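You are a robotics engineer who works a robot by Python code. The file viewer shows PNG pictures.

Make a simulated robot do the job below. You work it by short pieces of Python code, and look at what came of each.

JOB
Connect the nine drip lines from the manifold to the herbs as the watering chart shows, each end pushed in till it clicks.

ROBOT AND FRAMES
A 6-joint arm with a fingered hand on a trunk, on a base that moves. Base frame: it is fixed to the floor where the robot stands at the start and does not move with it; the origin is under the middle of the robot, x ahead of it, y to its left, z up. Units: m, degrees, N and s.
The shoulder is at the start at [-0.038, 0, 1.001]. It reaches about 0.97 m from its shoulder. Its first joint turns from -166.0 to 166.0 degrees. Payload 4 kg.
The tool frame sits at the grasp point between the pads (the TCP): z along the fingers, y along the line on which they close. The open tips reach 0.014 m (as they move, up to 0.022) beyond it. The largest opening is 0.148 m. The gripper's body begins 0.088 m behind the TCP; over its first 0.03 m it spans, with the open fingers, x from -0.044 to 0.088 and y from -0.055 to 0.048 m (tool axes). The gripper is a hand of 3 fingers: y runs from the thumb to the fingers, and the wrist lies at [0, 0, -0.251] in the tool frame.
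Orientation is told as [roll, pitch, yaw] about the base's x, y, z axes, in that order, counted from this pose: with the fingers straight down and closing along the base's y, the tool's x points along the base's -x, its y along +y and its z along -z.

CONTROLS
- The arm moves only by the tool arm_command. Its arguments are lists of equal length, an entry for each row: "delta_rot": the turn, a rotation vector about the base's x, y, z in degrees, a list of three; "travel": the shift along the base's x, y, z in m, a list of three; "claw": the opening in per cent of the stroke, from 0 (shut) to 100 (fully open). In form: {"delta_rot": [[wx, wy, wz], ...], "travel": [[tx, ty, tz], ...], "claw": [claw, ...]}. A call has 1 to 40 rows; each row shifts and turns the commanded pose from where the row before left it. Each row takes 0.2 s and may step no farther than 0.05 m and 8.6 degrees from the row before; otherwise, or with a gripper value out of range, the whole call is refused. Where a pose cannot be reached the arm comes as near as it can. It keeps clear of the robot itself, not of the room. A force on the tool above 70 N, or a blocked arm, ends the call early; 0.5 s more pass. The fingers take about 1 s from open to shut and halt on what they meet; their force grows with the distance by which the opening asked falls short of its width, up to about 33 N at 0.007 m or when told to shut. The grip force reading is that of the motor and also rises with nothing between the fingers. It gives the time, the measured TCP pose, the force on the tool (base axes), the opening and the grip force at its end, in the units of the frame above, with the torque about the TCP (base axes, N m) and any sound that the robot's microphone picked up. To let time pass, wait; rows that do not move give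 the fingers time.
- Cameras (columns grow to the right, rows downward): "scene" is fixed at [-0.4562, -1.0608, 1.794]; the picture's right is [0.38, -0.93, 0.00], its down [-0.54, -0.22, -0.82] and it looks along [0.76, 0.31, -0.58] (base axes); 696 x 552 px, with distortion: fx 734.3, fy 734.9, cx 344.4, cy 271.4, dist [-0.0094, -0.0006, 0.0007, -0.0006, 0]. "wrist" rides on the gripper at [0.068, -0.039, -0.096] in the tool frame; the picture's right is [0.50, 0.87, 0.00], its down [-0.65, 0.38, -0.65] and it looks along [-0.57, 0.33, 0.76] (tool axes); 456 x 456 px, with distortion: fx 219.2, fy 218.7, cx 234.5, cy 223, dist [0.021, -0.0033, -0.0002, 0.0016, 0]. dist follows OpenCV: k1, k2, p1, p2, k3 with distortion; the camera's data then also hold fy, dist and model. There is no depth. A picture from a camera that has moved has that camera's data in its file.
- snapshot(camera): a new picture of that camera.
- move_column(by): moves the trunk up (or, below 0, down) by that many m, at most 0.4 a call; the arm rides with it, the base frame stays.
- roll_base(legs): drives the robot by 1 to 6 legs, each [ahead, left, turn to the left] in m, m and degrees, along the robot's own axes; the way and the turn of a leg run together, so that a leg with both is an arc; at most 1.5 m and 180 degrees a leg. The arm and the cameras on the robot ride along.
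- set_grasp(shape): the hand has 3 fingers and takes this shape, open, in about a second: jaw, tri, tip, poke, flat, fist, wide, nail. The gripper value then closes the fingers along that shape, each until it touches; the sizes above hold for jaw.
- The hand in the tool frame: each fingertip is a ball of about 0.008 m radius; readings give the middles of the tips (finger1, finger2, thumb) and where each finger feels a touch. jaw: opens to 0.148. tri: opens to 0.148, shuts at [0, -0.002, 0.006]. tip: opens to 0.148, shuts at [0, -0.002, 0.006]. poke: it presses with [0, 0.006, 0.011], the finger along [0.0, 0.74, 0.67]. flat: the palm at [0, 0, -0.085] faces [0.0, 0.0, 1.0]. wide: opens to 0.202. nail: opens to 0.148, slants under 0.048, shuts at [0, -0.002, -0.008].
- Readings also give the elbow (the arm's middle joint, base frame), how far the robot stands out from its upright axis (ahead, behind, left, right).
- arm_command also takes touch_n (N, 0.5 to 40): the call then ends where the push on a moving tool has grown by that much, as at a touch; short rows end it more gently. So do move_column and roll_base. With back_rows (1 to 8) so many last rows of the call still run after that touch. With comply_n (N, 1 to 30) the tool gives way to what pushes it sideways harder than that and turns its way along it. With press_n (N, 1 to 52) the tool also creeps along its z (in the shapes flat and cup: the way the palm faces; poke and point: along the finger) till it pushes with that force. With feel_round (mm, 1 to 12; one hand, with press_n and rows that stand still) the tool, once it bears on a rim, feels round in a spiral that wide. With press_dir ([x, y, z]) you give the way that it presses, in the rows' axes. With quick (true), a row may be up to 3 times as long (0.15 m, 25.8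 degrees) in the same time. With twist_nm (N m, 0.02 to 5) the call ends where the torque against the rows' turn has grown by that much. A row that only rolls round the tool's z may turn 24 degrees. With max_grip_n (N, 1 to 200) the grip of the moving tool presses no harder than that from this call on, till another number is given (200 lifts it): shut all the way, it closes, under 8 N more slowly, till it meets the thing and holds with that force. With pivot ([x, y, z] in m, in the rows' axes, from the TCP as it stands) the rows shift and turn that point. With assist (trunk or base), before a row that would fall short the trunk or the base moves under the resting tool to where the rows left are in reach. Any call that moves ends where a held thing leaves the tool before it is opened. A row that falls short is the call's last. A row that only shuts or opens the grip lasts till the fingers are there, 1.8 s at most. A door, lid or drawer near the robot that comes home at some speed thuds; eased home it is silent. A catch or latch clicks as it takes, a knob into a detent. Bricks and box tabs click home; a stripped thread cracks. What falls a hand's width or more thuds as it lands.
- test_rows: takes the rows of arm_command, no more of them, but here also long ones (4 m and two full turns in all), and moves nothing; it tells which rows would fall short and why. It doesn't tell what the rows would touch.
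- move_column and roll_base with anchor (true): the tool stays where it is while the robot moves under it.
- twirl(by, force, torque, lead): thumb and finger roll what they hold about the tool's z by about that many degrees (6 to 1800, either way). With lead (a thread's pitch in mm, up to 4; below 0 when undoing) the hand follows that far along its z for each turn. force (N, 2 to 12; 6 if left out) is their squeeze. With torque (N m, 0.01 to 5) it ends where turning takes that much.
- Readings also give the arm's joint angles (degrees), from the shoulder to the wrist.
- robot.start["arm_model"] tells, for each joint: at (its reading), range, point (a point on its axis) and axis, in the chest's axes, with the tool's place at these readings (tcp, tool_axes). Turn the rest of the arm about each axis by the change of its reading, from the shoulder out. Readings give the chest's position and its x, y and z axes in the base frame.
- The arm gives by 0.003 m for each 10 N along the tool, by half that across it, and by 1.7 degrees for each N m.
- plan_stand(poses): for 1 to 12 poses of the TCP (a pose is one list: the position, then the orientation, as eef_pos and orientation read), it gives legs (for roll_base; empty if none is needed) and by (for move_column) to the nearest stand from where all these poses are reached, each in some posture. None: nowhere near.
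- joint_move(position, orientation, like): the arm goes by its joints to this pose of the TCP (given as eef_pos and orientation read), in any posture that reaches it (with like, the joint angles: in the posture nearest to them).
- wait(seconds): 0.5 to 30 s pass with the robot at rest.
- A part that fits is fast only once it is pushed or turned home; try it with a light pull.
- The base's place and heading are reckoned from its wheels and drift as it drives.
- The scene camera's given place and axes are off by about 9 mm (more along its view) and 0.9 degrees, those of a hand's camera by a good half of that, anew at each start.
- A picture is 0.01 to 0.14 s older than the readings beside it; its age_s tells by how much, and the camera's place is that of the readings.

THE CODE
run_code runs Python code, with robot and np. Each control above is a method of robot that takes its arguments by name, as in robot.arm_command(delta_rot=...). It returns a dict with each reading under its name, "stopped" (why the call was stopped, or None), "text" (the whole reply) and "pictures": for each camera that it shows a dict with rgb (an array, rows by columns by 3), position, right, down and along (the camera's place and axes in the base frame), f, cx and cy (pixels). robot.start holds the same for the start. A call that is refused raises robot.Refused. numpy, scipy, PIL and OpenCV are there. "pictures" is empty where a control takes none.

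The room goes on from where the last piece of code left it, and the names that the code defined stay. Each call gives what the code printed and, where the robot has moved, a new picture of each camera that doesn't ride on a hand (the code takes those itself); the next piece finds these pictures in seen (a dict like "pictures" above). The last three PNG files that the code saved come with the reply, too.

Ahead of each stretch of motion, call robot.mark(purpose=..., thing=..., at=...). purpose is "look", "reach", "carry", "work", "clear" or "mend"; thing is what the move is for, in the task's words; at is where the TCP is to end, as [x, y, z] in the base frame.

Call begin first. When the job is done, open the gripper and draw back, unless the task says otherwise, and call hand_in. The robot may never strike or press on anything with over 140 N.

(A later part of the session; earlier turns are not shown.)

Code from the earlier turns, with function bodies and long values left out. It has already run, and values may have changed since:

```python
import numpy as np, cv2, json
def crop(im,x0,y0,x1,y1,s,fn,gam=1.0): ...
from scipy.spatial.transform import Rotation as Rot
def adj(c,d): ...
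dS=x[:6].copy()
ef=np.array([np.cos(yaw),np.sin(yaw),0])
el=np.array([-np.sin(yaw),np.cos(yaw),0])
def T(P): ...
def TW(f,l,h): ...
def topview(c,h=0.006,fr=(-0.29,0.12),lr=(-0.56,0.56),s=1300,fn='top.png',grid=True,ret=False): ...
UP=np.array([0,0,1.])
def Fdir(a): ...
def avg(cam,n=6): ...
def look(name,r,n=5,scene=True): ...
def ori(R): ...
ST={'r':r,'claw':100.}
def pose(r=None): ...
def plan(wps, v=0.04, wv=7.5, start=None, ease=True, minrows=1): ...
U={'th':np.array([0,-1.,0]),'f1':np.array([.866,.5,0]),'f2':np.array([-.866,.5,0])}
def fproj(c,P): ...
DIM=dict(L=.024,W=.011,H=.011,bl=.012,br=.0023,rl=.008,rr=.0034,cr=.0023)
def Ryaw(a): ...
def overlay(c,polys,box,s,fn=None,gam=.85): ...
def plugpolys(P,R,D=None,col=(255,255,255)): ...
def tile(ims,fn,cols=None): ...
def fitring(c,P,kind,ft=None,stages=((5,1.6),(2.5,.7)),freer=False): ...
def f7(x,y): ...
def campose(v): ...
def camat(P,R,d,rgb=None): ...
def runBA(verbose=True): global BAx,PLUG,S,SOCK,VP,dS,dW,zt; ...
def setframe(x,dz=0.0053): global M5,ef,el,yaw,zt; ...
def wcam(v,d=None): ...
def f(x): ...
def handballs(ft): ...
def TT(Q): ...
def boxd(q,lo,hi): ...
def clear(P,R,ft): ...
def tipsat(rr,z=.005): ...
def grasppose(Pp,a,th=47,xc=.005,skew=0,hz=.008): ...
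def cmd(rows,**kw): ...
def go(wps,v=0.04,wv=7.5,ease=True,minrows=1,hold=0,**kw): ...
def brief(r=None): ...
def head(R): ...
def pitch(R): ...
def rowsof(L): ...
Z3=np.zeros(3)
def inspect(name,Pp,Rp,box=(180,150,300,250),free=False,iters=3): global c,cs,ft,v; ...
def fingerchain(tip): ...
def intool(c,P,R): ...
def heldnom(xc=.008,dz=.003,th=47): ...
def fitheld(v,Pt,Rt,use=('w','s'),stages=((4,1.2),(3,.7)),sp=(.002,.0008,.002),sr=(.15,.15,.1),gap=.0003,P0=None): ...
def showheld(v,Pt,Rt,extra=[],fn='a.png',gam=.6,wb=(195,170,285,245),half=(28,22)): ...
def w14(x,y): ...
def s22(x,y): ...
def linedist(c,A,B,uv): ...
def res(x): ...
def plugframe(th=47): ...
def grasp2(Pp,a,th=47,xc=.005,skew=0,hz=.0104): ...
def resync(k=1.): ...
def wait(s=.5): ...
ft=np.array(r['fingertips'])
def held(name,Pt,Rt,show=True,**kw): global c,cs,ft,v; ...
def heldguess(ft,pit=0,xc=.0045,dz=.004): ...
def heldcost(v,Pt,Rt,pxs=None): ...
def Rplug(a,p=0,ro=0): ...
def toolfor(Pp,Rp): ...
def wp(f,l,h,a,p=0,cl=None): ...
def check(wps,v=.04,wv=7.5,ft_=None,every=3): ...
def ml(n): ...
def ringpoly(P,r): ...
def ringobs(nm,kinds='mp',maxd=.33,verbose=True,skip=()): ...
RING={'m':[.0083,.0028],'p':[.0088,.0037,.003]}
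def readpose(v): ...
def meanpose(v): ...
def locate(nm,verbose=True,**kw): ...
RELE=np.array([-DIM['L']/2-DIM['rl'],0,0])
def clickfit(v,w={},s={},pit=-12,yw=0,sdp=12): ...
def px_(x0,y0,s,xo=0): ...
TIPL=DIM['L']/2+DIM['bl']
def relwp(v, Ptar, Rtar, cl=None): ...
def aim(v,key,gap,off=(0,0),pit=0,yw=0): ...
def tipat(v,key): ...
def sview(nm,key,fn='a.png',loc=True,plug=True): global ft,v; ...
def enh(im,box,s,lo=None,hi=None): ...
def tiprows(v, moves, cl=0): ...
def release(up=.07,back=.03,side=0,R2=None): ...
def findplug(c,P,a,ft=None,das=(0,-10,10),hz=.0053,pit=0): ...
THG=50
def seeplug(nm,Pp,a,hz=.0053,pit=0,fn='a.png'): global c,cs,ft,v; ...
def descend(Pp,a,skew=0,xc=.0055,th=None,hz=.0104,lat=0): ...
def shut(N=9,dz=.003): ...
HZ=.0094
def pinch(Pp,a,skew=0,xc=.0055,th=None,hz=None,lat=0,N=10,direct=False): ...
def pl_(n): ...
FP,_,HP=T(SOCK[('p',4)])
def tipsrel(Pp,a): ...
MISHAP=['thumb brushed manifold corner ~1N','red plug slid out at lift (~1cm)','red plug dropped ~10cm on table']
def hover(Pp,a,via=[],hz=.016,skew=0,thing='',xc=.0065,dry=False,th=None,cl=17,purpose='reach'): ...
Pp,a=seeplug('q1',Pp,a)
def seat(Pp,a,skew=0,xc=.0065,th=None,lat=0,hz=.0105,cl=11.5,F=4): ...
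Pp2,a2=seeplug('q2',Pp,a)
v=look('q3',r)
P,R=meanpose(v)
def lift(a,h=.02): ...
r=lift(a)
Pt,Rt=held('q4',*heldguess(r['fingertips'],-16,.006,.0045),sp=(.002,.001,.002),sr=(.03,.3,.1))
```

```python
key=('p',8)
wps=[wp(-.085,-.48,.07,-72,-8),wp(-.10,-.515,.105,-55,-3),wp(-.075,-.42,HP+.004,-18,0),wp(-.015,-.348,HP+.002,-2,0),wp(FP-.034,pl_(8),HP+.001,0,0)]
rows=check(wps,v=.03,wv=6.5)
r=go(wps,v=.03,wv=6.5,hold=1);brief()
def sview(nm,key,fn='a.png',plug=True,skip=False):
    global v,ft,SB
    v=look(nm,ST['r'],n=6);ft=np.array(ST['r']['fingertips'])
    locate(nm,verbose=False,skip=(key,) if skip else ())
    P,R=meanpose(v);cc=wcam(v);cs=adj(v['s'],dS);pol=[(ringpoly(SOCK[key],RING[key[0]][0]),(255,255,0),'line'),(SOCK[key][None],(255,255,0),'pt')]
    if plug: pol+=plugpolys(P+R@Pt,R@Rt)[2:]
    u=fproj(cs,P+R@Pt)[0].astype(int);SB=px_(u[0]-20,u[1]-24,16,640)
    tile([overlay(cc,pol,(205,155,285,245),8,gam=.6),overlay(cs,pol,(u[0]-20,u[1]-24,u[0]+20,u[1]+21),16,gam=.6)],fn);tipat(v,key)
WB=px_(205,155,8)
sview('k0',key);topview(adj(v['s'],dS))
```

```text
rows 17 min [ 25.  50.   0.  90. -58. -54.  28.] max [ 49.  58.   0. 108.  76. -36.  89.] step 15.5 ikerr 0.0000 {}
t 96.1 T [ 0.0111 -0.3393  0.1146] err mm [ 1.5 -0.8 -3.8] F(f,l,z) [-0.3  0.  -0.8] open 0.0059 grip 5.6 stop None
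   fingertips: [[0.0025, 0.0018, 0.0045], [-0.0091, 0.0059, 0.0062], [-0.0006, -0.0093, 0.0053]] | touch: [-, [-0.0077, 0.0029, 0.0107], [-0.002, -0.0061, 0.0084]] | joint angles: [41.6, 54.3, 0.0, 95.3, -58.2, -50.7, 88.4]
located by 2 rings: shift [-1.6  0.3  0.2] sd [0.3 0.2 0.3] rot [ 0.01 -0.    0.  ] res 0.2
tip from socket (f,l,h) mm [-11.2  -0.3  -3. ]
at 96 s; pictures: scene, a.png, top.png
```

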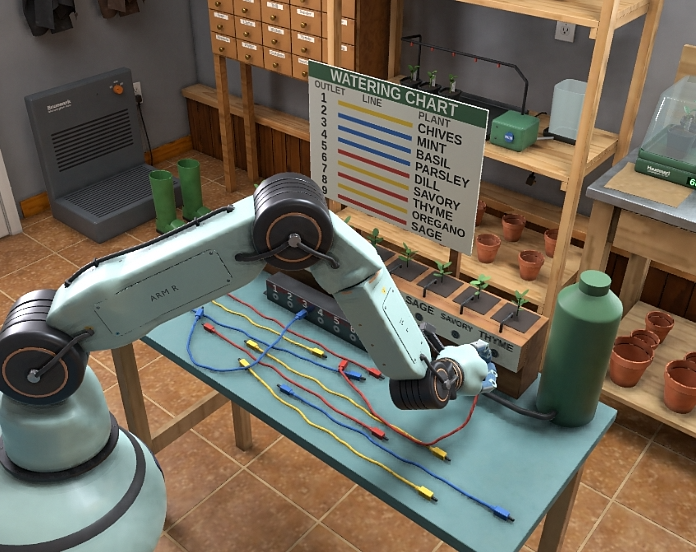

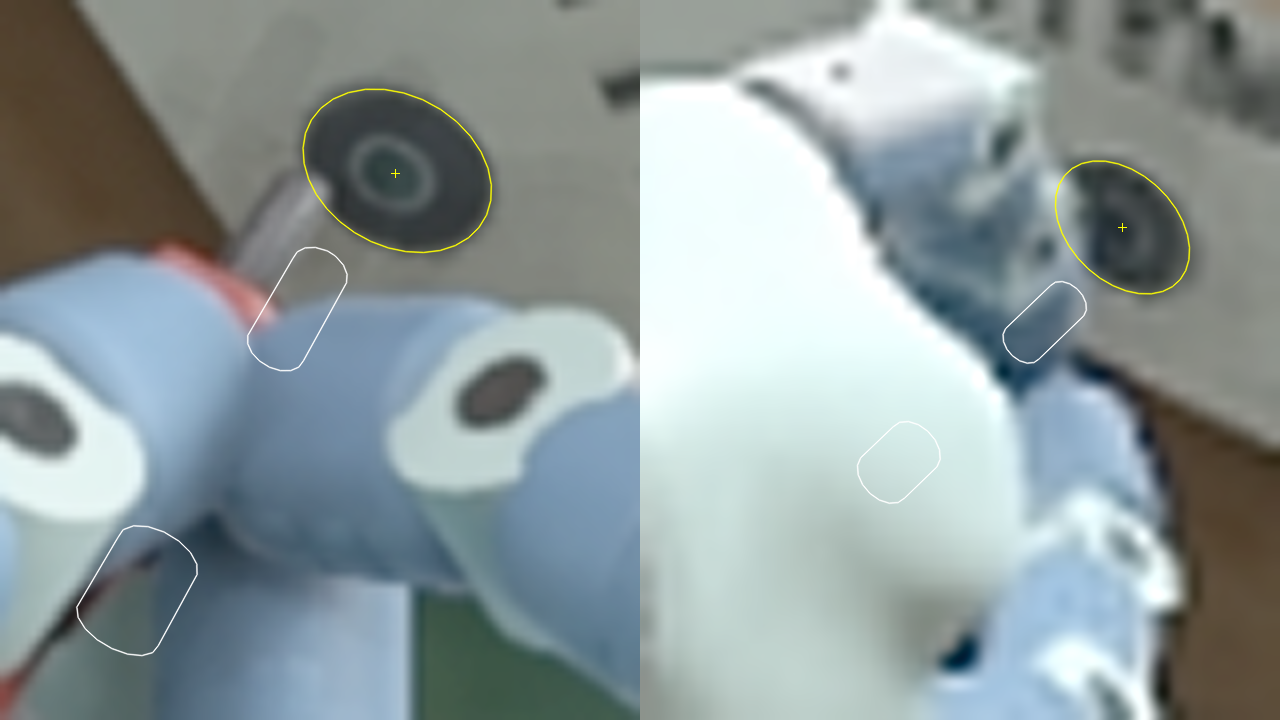

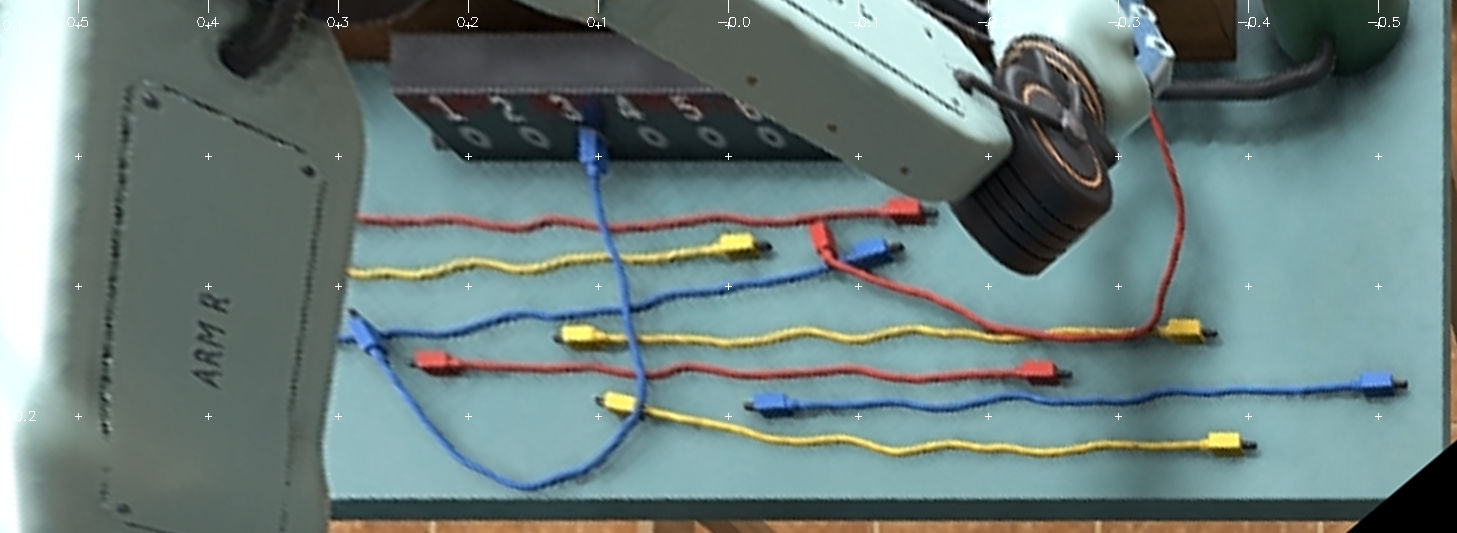

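```python
w1=robot.snapshot(camera='wrist')['pictures']['wrist'];s1=robot.snapshot(camera='scene')['pictures']['scene']
tile([overlay(w1,[],(185,145,305,275),6,gam=.6),overlay(s1,[],(320,320,530,480),4,gam=.8)],'a.png')
```

```text
at 96 s; pictures: a.png
```

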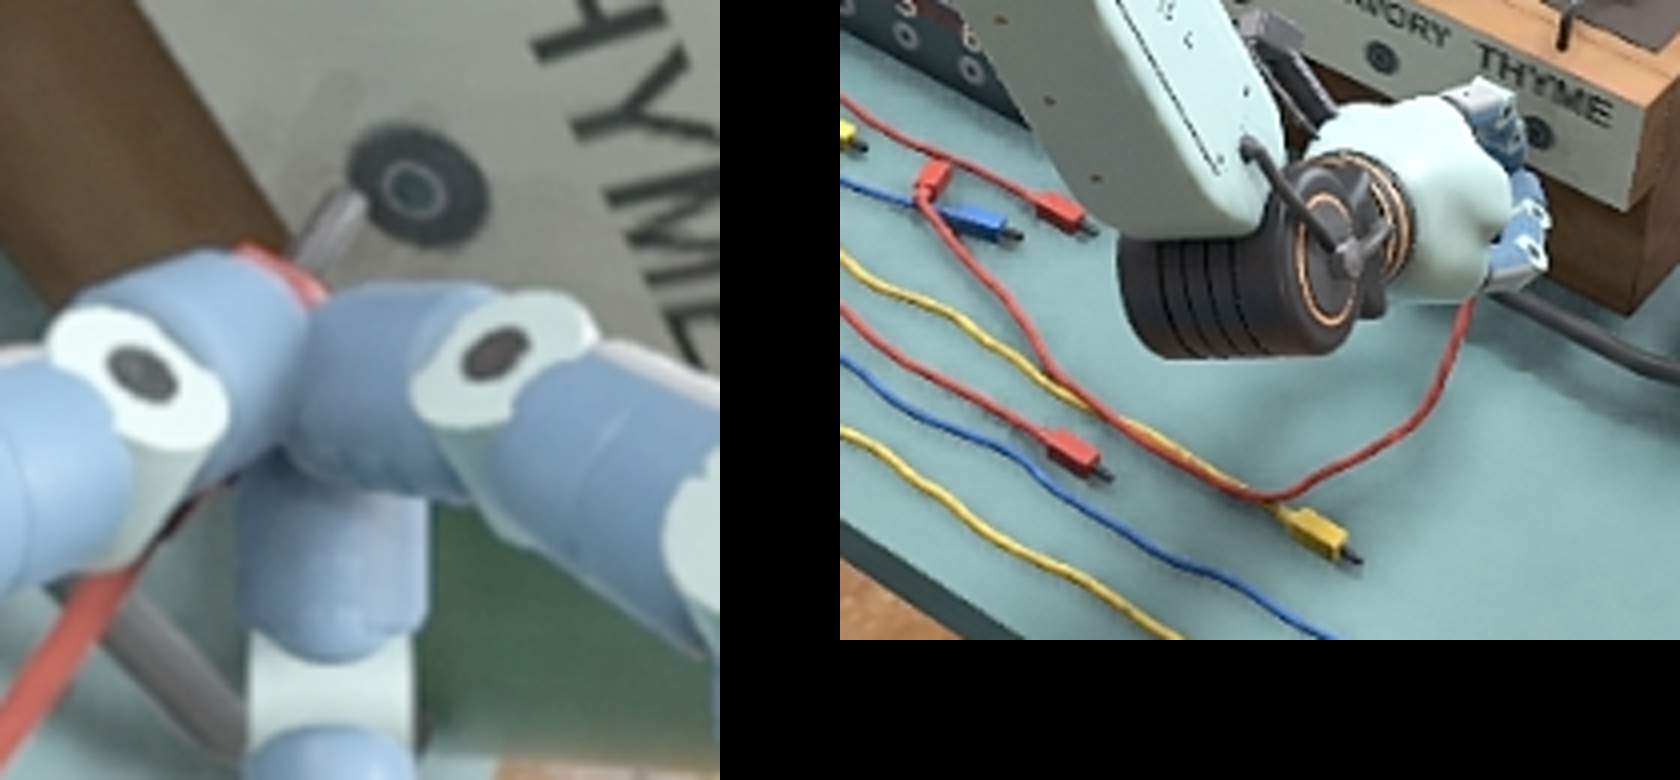

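```python
robot.mark(purpose='mend',thing='red drip line',at=list(TW(-.06,-.375,.028)))
Rg=Rplug(-15)@plugframe(52).T
wps=[(TW(-.025,-.352,.075),Rplug(-6)@plugframe(58).T,0),(TW(-.052,-.372,.032),Rg,0)]
check(wps,v=.03)
r=go(wps,v=.03);brief()
r=cmd(rowsof([(Z3,17),(UP*.004,17)]));brief()
v=look('s0',r);topview(adj(v['s'],dS));crop(v['w']['rgb'],130,110,330,310,4,'a.png',.8)
```

```text
rows 5 min [ 41.  54.   0.  97. -56. -50.  79.] max [ 42.  56.   0. 102. -39. -39.  87.] step 5.5 ikerr 0.0000 {'table': (15.3, 'f22', 5)}
t 97.7 T [-0.0523 -0.3721  0.0283] err mm [-0.3 -0.  -3.7] F(f,l,z) [1.  0.6 1. ] open 0.0059 grip 5.5 stop None
   fingertips: [[0.0025, 0.0018, 0.0045], [-0.0091, 0.0059, 0.0062], [-0.0006, -0.0093, 0.0053]] | joint angles: [41.0, 56.9, 0.0, 101.2, -38.6, -38.5, 78.8]
t 99.1 T [-0.053  -0.3709  0.0329] err mm [-0.7  1.4 -3.1] F(f,l,z) [ 0.6 -0.6 -0.6] open 0.0265 grip 0.1 stop None
   fingertips: [[0.0183, 0.0103, 0.0066], [-0.0182, 0.0111, 0.0055], [-0.0002, -0.02, 0.0052]] | joint angles: [41.1, 56.3, 0.0, 101.7, -38.9, -38.6, 79.1]
at 102 s; pictures: scene, top.png, a.png
```

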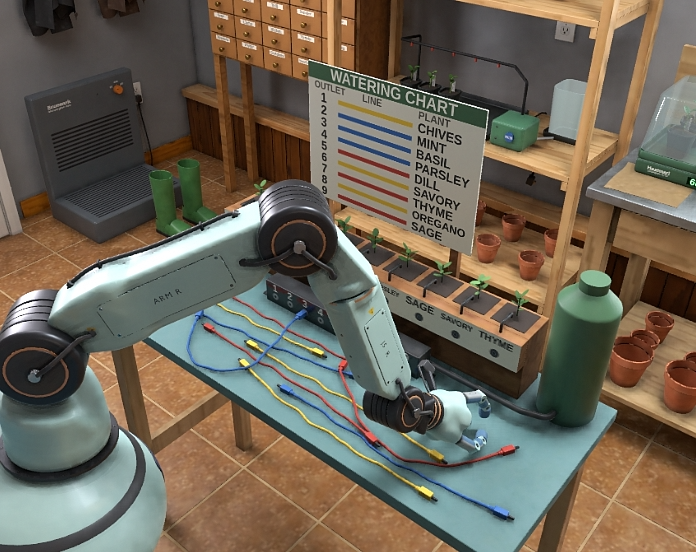

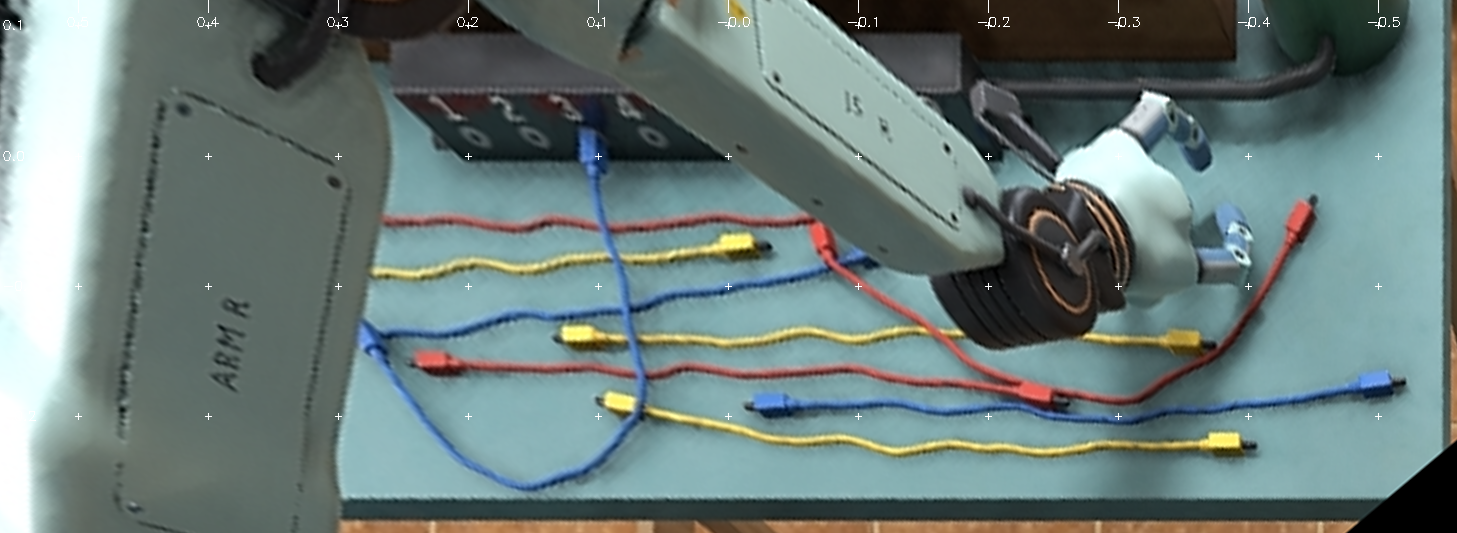

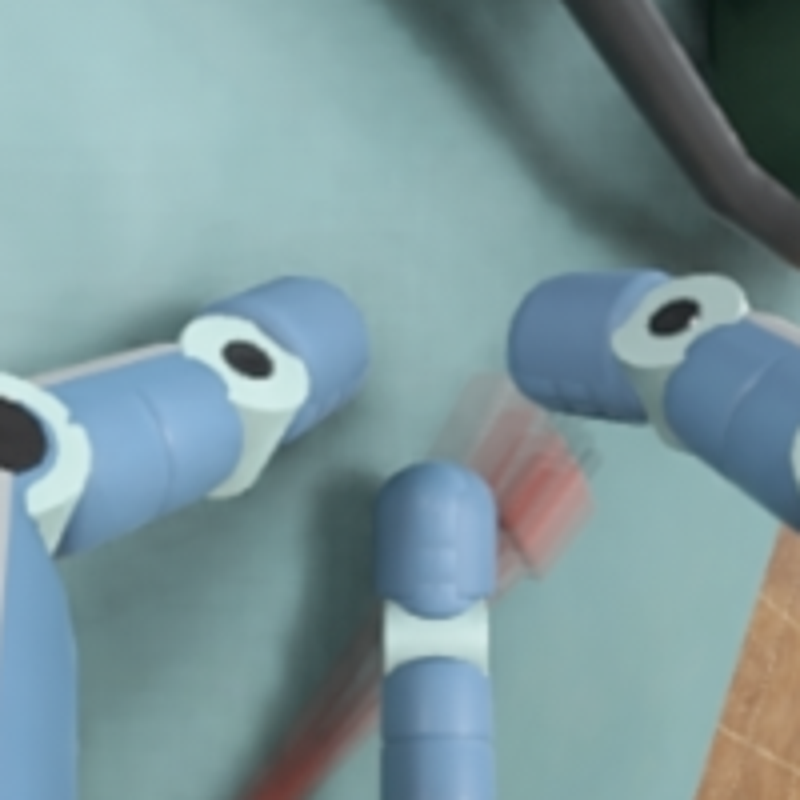

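```python
MISHAP.append('red plug slipped out while being lowered')
cs=adj(avg('scene',4),dS);Pp,a,e=findplug(cs,TW(-.047,-.442,0),-30);print(T(Pp),a,e)
cs=adj(avg('scene',4),dS);Pp,a,e=findplug(cs,Pp,a);print(T(Pp),a,e)
Pc,Rc_=ST['cmd']
Pg,Rg=grasp2(Pp,a,THG,.0065,0,HZ);wps=[((Pc+Pg)/2+UP*.022,None,17),(Pg+UP*.017,Rg,17)];wps[0]=(wps[0][0],Rot.from_matrix([Rc_,Rg]).mean().as_matrix(),17)
check(wps,v=.025,ft_=tipsat(.021));print(clear(Pg,Rg,tipsat(.019)))
robot.mark(purpose='mend',thing='red drip line',at=list(Pg))
r=go(wps,v=.025);brief();Pp,a=seeplug('s1',Pp,a);tipsrel(Pp,a)
```

```text
[-0.0506 -0.4403  0.0053] -29.21883208513138 10.09571417912712
[-0.0506 -0.4403  0.0053] -29.218844679834408 10.103487613556155
rows 5 min [ 41.  54.   0.  95. -38. -38.  79.] max [ 42.  57.   0. 102. -26. -29.  81.] step 4.1 ikerr 0.0000 {'table': (16.5, 'f22', 5)}
{'table': (np.float64(0.3), 'f22')}
t 103.6 T [-0.0544 -0.4393  0.0335] err mm [-0.3 -0.5 -3.5] F(f,l,z) [ 0.6  1.3 -0.9] open 0.0258 grip 0.0 stop None
   fingertips: [[0.0183, 0.0103, 0.0066], [-0.0186, 0.0094, 0.006], [-0.0002, -0.02, 0.0052]] | joint angles: [41.6, 57.7, 0.0, 94.8, -26.4, -28.8, 79.3]
plug [-0.0513 -0.4416  0.0053] head -28.4 e 7.2 shift [-0.8 -1.3  0. ]
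tips rel plug [[15.0, 0.1, 39.4], [-6.7, -16.8, 14.7], [-5.9, 17.9, 16.8]]
at 104 s; pictures: scene, a.png
```

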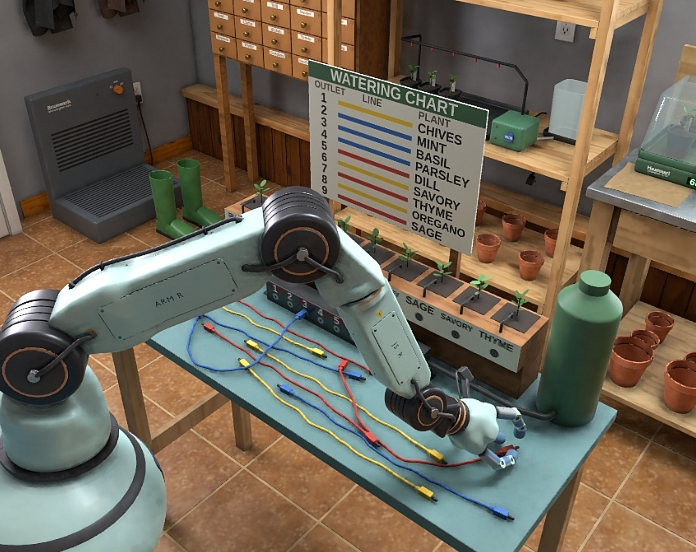

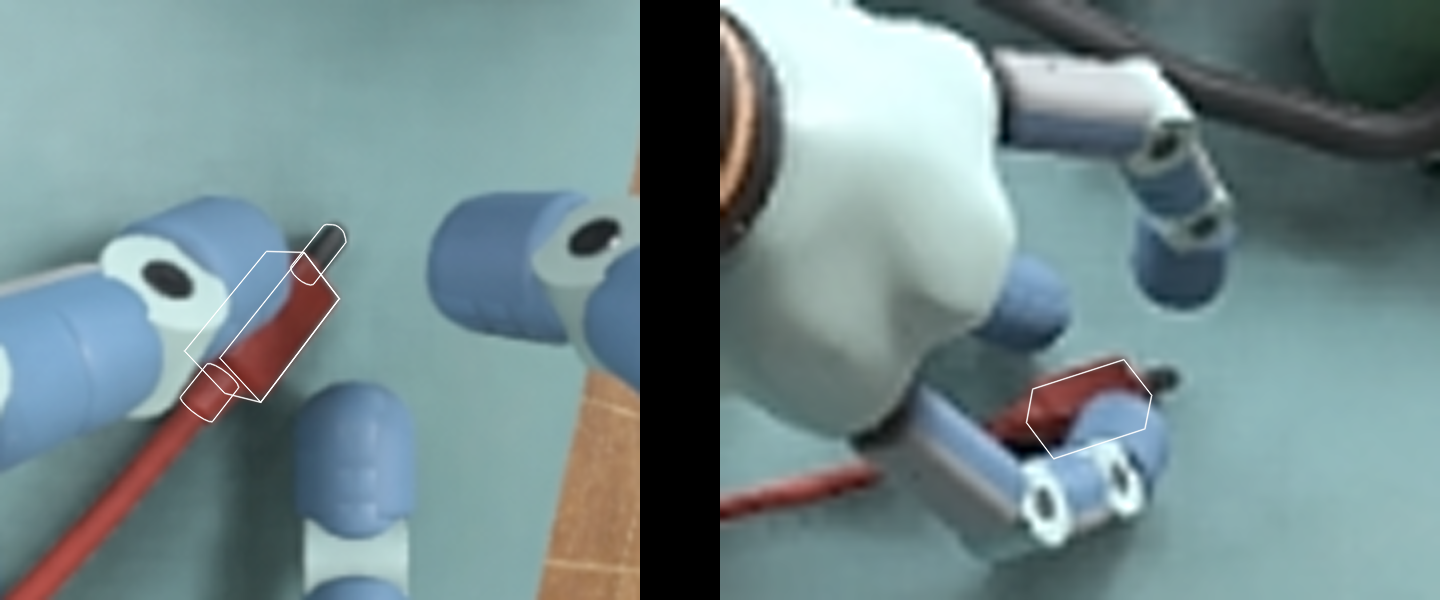

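```python
resync()
def fing(r=None):
    r=r or ST['r'];f=np.array(r['fingertips'])*1e3;P,R=pose(r)
    print('   r',np.array([f[0,:2]@U['f1'][:2],np.hypot(*f[1,:2]),np.hypot(*f[2,:2])]).round(1),'z',f[:,2].round(1),'AB %.1f'%np.linalg.norm(f[1]-f[2]),'heights',(TT(P+f/1e3@R.T)[:,2]*1e3).round(1))
r=seat(Pp,a,cl=10.5);fing()
r=cmd(rowsof([(-UP*.0008,7)]+[(Z3,7)]*3),max_grip_n=20);brief();fing()
```

```text
t 105.6 T [-0.0541 -0.4383  0.0201] err mm [0. 0. 0.] F(f,l,z) [0.1 0.2 2.2] open 0.0146 grip 0.1 stop None
   fingertips: [[0.0143, 0.0083, 0.0057], [-0.0131, 0.0075, 0.006], [0.0005, -0.0152, 0.0058]] | touch: [-, [-0.0171, 0.0053, 0.0089], [-0.0048, -0.0158, 0.0137]] | joint angles: [41.9, 59.5, 0.0, 93.9, -27.7, -30.0, 79.4]
   r [16.5 15.1 15.2] z [5.7 6.  5.8] AB 26.5 heights [29.  10.2 11.1]
t 106.9 T [-0.0545 -0.439   0.0189] err mm [-0.6 -0.6 -0.4] F(f,l,z) [-0.4 -0.3  2.9] open 0.0132 grip 14.5 stop None
   fingertips: [[0.0027, 0.0025, 0.0001], [-0.0106, 0.0084, 0.005], [0.0004, -0.0115, 0.0043]] | touch: [[-0.0011, 0.0028, 0.009], [-0.008, 0.004, 0.0051], [-0.0012, -0.0074, 0.0039]] | joint angles: [41.9, 59.7, 0.0, 93.8, -27.3, -30.3, 78.9]
   r [ 3.6 13.5 11.5] z [0.1 5.  4.3] AB 22.7 heights [21.6 11.7 12.2]
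at 107 s; pictures: scene
```

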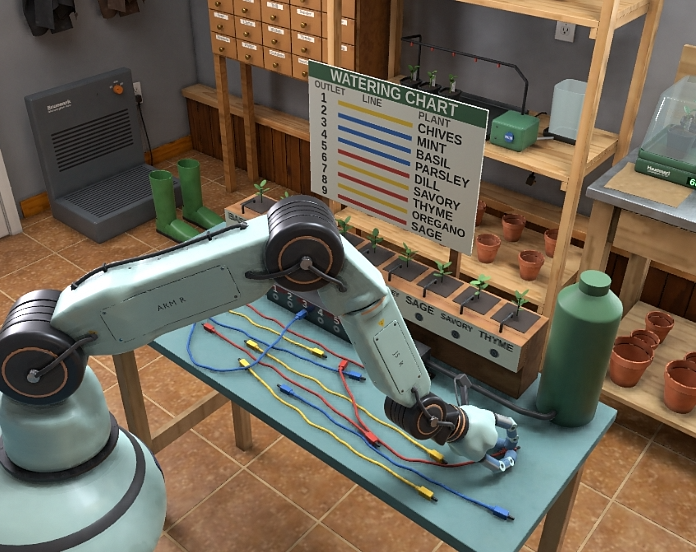

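```python
robot.mark(purpose='carry',thing='red drip line to THYME',at=list(SOCK[('p',8)]-ef*.045))
GC=7
def lift(h=.02):
    r=cmd(rowsof([(UP*.002,GC),(UP*.003,GC),(UP*.006,GC),(UP*(h-.011),GC)]));brief();fing();return r
r=lift()
Pt,Rt=held('s2',*heldguess(r['fingertips'],-10,.006,.0045),sp=(.002,.001,.002),sr=(.03,.3,.1),show=False);v1=v
r=wait(2);brief();fing()
Pt,Rt=held('s3',Pt,Rt,sp=(.002,.001,.002),sr=(.03,.3,.1))
tile([overlay(q['w'],[],(205,165,275,245),8,gam=.6) for q in(v1,v)],'b.png')
```

```text
t 108.2 T [-0.0541 -0.4388  0.0376] err mm [-0.2 -0.5 -1.7] F(f,l,z) [ 0.1 -0.1 -0.9] open 0.0123 grip 5.7 stop None
   fingertips: [[0.0056, 0.005, 0.003], [-0.011, 0.007, 0.0045], [-0.0009, -0.0126, 0.0046]] | touch: [-, [-0.0074, 0.0015, 0.0058], [-0.0034, -0.0089, 0.0043]] | joint angles: [42.0, 57.1, 0.0, 95.3, -28.6, -29.2, 80.2]
   r [ 7.3 13.  12.6] z [3.  4.5 4.6] AB 22.0 heights [41.3 29.9 29.4]
fit e 11.4 [0.4942 0.0168] in hand [ 6.5 -1.  -2.7] rpy [-1.7  2.   1.8] tips [  2.5  -1.7  16.5  -5.5 -10.9   5.   -5.3  11.2   5.2]
t 110.2 T [-0.0542 -0.4389  0.0374] err mm [-0.3 -0.5 -1.9] F(f,l,z) [-0.1  0.  -0.2] open 0.0131 grip 5.6 stop None
   fingertips: [[0.0052, 0.0026, 0.0016], [-0.011, 0.007, 0.0045], [-0.0009, -0.0126, 0.0046]] | touch: [-, [-0.0082, 0.0021, 0.0042], [-0.0031, -0.0083, 0.0049]] | joint angles: [42.0, 57.1, 0.0, 95.3, -28.6, -29.2, 80.2]
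   r [ 5.8 13.  12.6] z [1.6 4.5 4.6] AB 22.0 heights [40.8 29.7 29.2]
fit e 11.1 [0.3818 0.0676] in hand [ 6.5 -1.  -2.5] rpy [-2.7  1.3  1.8] tips [  0.8   0.   16.2  -5.3 -11.    4.7  -5.2  11.1   5.3]
held at [-0.0504 -0.4419  0.0238] head -26.5 pitch 1.5 roll -2.8
at 110 s; pictures: scene, a.png, b.png
```

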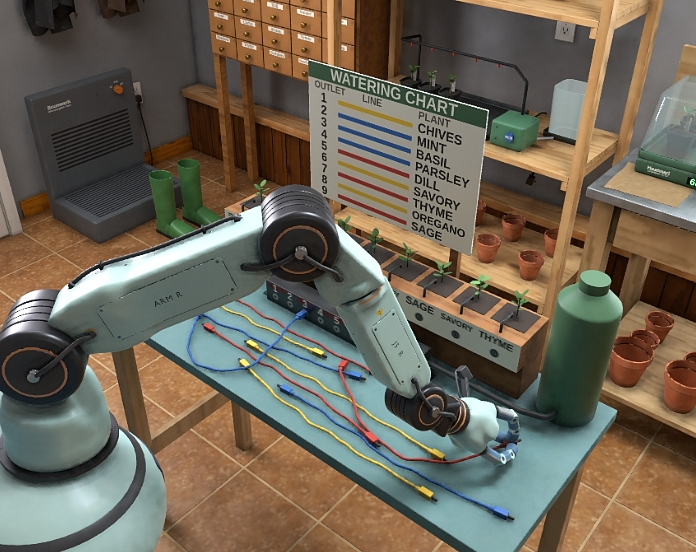

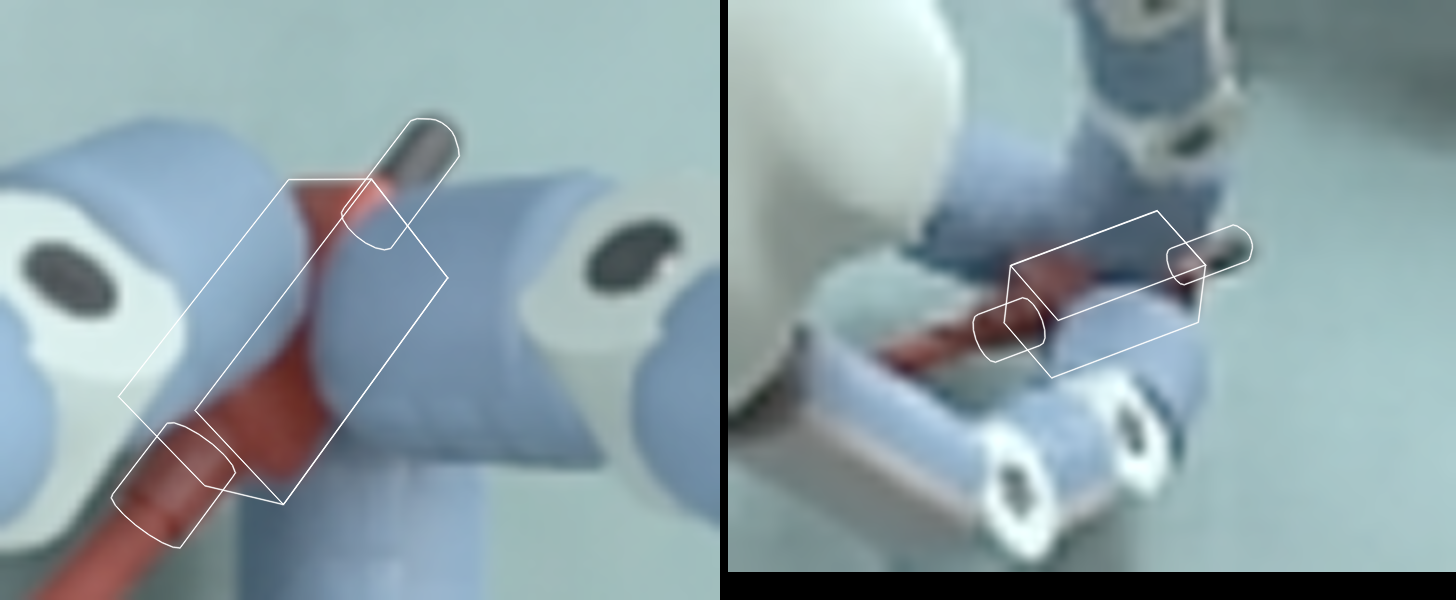

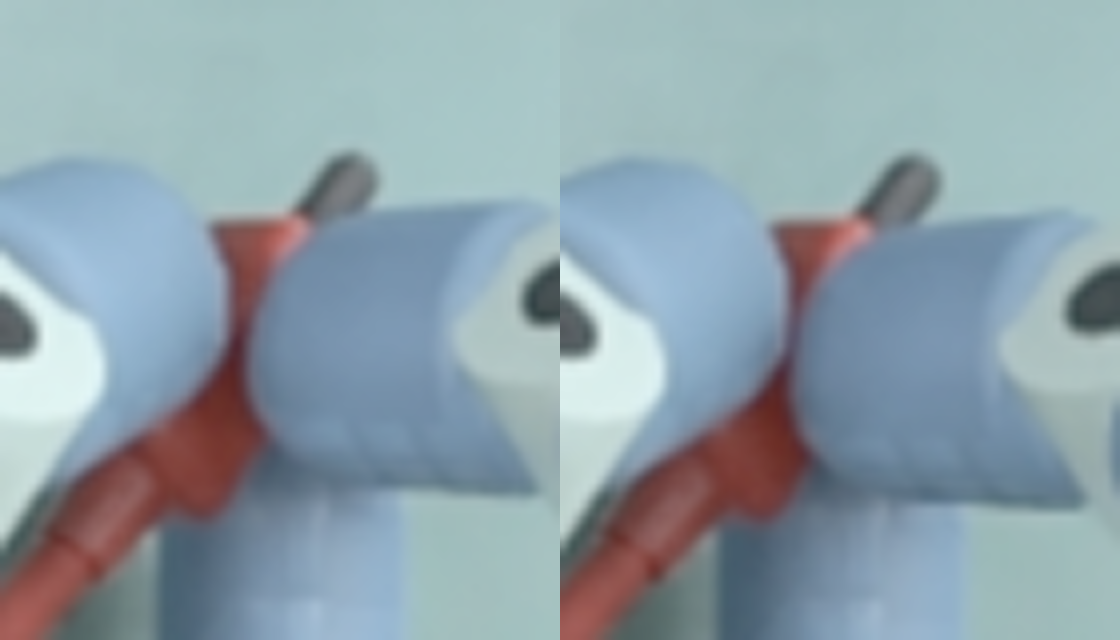

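```python
resync();key=('p',8)
wps=[wp(-.05,-.41,.075,-15,0),wp(-.015,-.352,HP,-2,0),wp(FP-.033,pl_(8),HP,0,0)]
rows=check(wps,v=.028,wv=6)
r=go(wps,v=.028,wv=6,hold=1);brief();fing()
sview('k1',key)
```

```text
rows 8 min [ 38.  47.   0.  92. -79. -33.  85.] max [ 44.  55.   0.  99. -35. -29. 115.] step 13.6 ikerr 0.0000 {'planter': (21.8, 'f11', 8)}
t 112.3 T [ 0.0144 -0.3398  0.12  ] err mm [-0.2 -0.9 -0.4] F(f,l,z) [ 0.4 -0.3  0.5] open 0.0134 grip 6.9 stop None
   fingertips: [[0.0052, 0.0026, 0.0016], [-0.011, 0.007, 0.0045], [-0.0009, -0.0126, 0.0046]] | touch: [-, [-0.0096, 0.0022, 0.0047], [-0.0026, -0.0082, 0.0055]] | joint angles: [38.7, 48.8, 0.0, 91.5, -79.0, -32.0, 115.7]
   r [ 5.8 13.  12.6] z [1.6 4.5 4.6] AB 22.0 heights [123.3 111.8 112.4]
located by 2 rings: shift [-1.   0.5  0.5] sd [0.2 0.2 0.3] rot [ 0.03 -0.01 -0.02] res 0.2
tip from socket (f,l,h) mm [-11.3  -0.9   0.3]
at 112 s; pictures: scene, a.png
```

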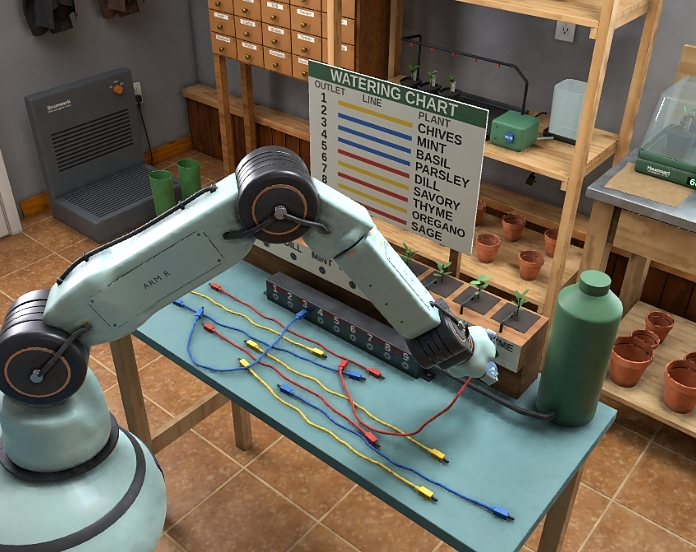

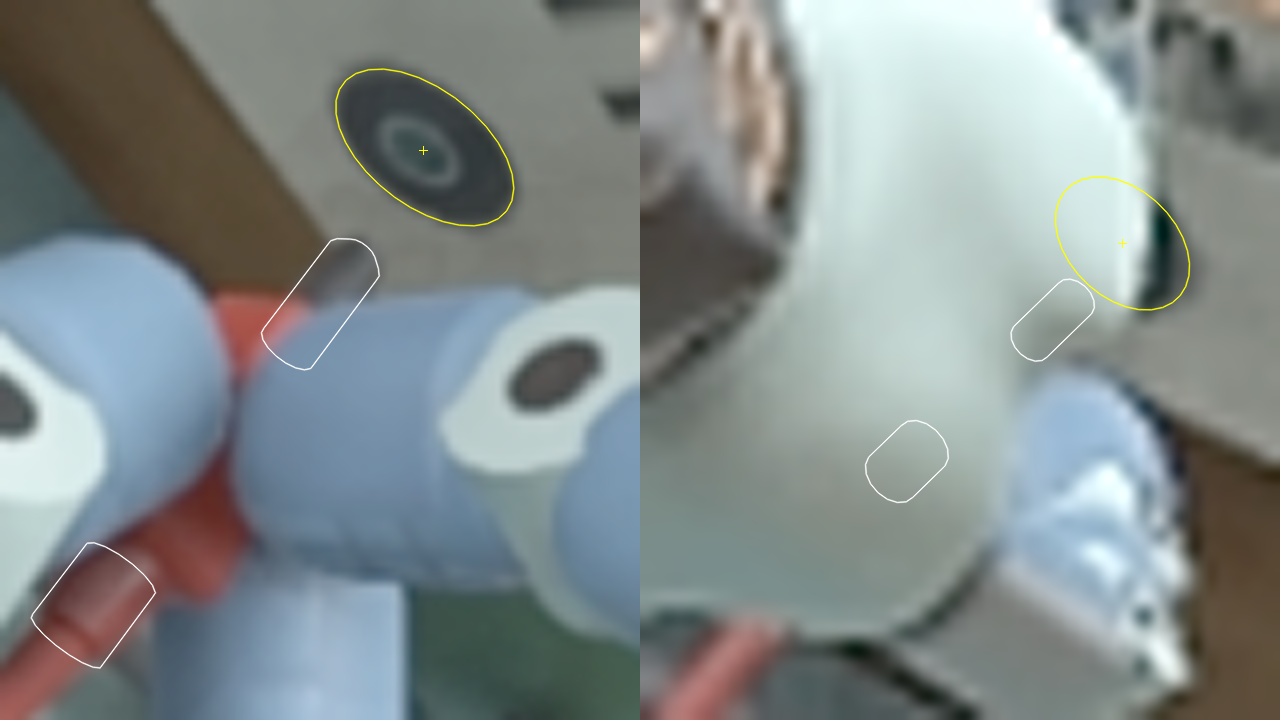

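```python
LAT0=-.5
Pt,Rt=clickfit(v,w={'tip':WB(349,271),'rel':WB(74,638),'rrt':WB(214,600),'flt':WB(293,295)},pit=0,yw=0,sdp=5);tipat(v,key)
P,R=meanpose(v);print('pitch',pitch(R@Rt),'head',head(R@Rt))
w_1=aim(v,key,.0025,pit=1)
robot.mark(purpose='work',thing='red drip line into THYME',at=list(w_1[0]+ef*.014))
r=go([w_1],v=.006,wv=3,hold=1);brief();sview('k2',key)
```

```text
xc,lat,dz,yaw,pitch,roll [ 5.2 -0.3  5.3  0.2 -3.7 -4.9] res [-0.1  0.3  0.7  0.  -0.7 -0.8 -0.1 -0.2  0.4 -1.  -0.2  1.8  0.3 -0.4]
tip from socket (f,l,h) mm [-10.3  -2.1  -1.3]
pitch -2.548663792823039 head -1.5823633083508615
t 113.3 T [ 0.021  -0.3362  0.1215] err mm [0.1 1.3 1.5] F(f,l,z) [-0.5 -0.1 -0.8] open 0.0131 grip 6.5 stop None
   fingertips: [[0.0056, 0.0038, 0.0006], [-0.0119, 0.0069, 0.0053], [-0.0009, -0.0126, 0.0046]] | touch: [-, [-0.0087, 0.0018, 0.0048], [-0.0028, -0.0087, 0.005]] | joint angles: [39.1, 50.3, 0.0, 91.3, -73.7, -36.1, 109.2]
located by 1 rings: shift [-0.5 -0.8 -0.5] sd [1.  0.2 1.2] rot [-0.01  0.01  0.  ] res 0.0
tip from socket (f,l,h) mm [-2.2  1.2  0.5]
at 113 s; pictures: scene, a.png
```

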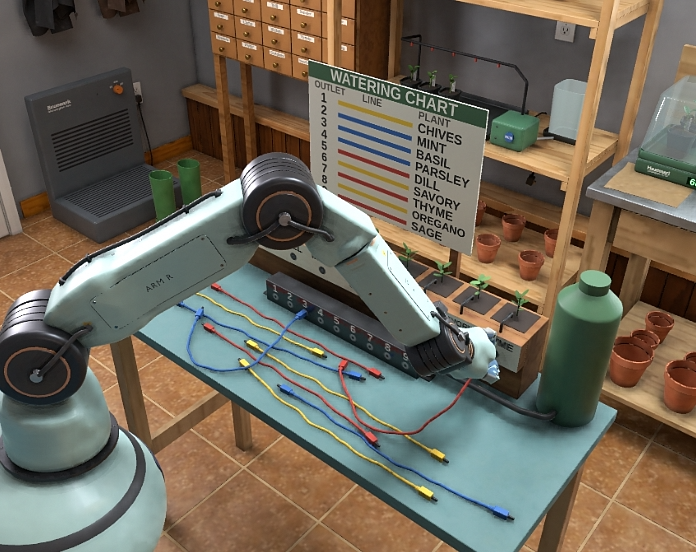

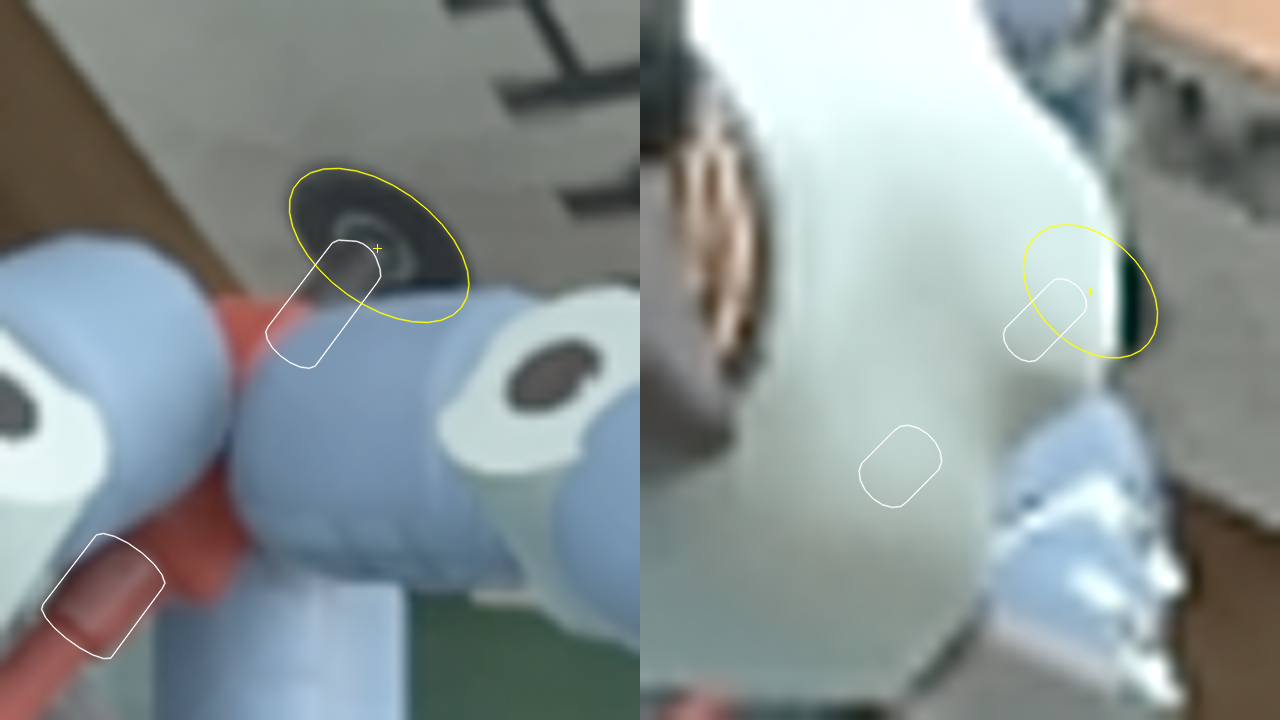

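```python
EF=[float(q) for q in ef]
r=cmd(rowsof([(ef*.001-el*.001-UP*.0003,GC)]));
r=cmd(rowsof([(Z3,GC)]*4),press_n=4,press_dir=EF,feel_round=2);brief();fing();sview('k3',key,skip=True)
```

```text
t 120.2 T [ 0.0358 -0.3382  0.1209] err mm [0. 0. 0.] F(f,l,z) [-1.9 -0.1  0.1] open 0.0106 grip 1.0 stop stopped in row 4: it sank and bears again, or is held from two sides; the commanded pose is now the measured one
   fingertips: [[0.0067, 0.003, 0.0036], [-0.0111, 0.0064, 0.0053], [-0.0009, -0.0126, 0.0046]] | touch: [[0.0271, 0.0151, -0.0023], [-0.0094, 0.0027, 0.0057], [-0.0029, -0.0077, 0.0047]] | joint angles: [38.2, 51.3, 0.0, 88.4, -75.8, -34.8, 112.5] | the tool went since the first touch: [0.0085, -0.0018, 0.0005] | stopped in row 4: it sank and bears again, or is held from two sides; the commanded pose is now the measured one
   r [ 7.3 12.8 12.6] z [3.6 5.3 4.6] AB 21.6 heights [124.5 111.9 113.2]
located by 1 rings: shift [-0.6  0.5 -0.3] sd [0.9 0.2 1.3] rot [-0.    0.    0.01] res 0.0
tip from socket (f,l,h) mm [11.9  0.5  0.7]
at 120 s; pictures: scene, a.png
```

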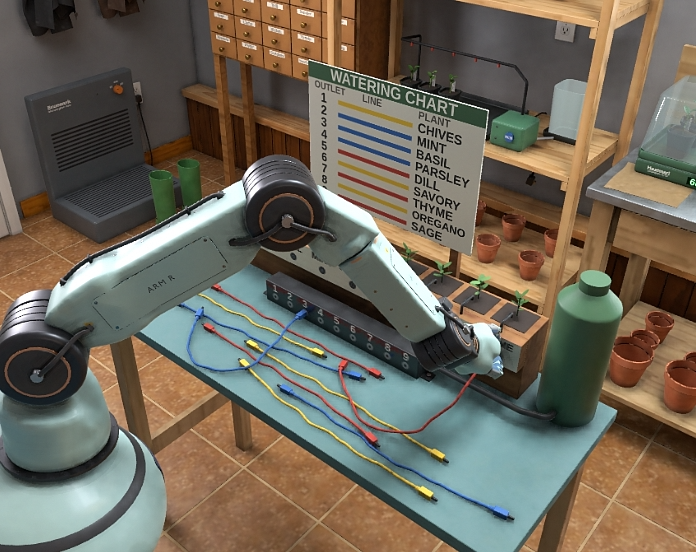

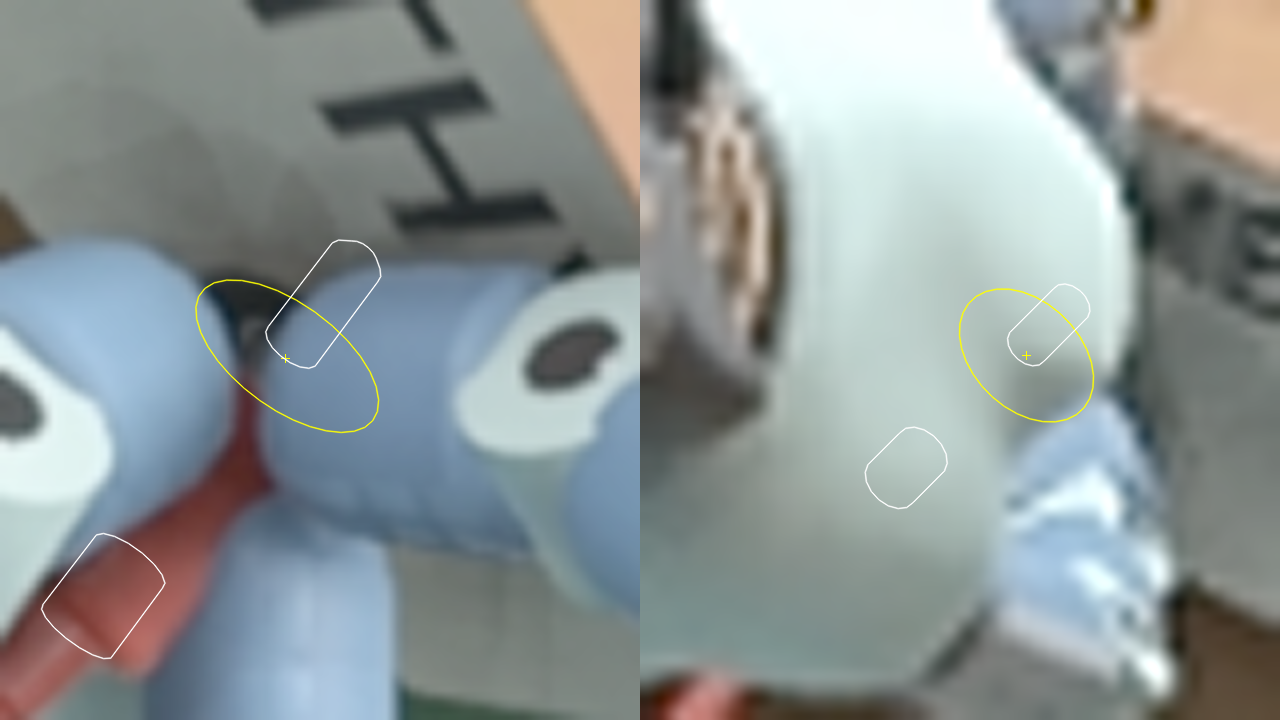

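```python
vw=avg('wrist',16);v['w']['rgb']=vw['rgb']
a_im=enh(vw['rgb'],(185,175,275,275),9,0,200);b_im=enh(vw['rgb'],(222,182,257,217),24,10,110);tile([a_im,b_im],'a.png')
P,R=meanpose(v)
for dpt in(0,3,6):
    Pw=SOCK[key]+ef*(dpt*1e-3-TIPL);Rw=Rplug(0);L,W_,H=DIM['L']/2,DIM['W']/2,DIM['H']/2
    print(dpt,((fproj(wcam(v),Pw+np.array([[-L,-W_,H],[-L,W_,H],RELE,[L,W_,H],[L,W_,-H]])@Rw.T)-[185,175]+.5)*9).round().tolist())
```

```text
0 [[327.0, 654.0], [224.0, 547.0], [168.0, 676.0], [425.0, 278.0], [330.0, 278.0]]
3 [[353.0, 618.0], [251.0, 511.0], [195.0, 639.0], [448.0, 247.0], [353.0, 248.0]]
6 [[377.0, 583.0], [278.0, 475.0], [221.0, 603.0], [472.0, 215.0], [376.0, 219.0]]
at 120 s; pictures: a.png
```

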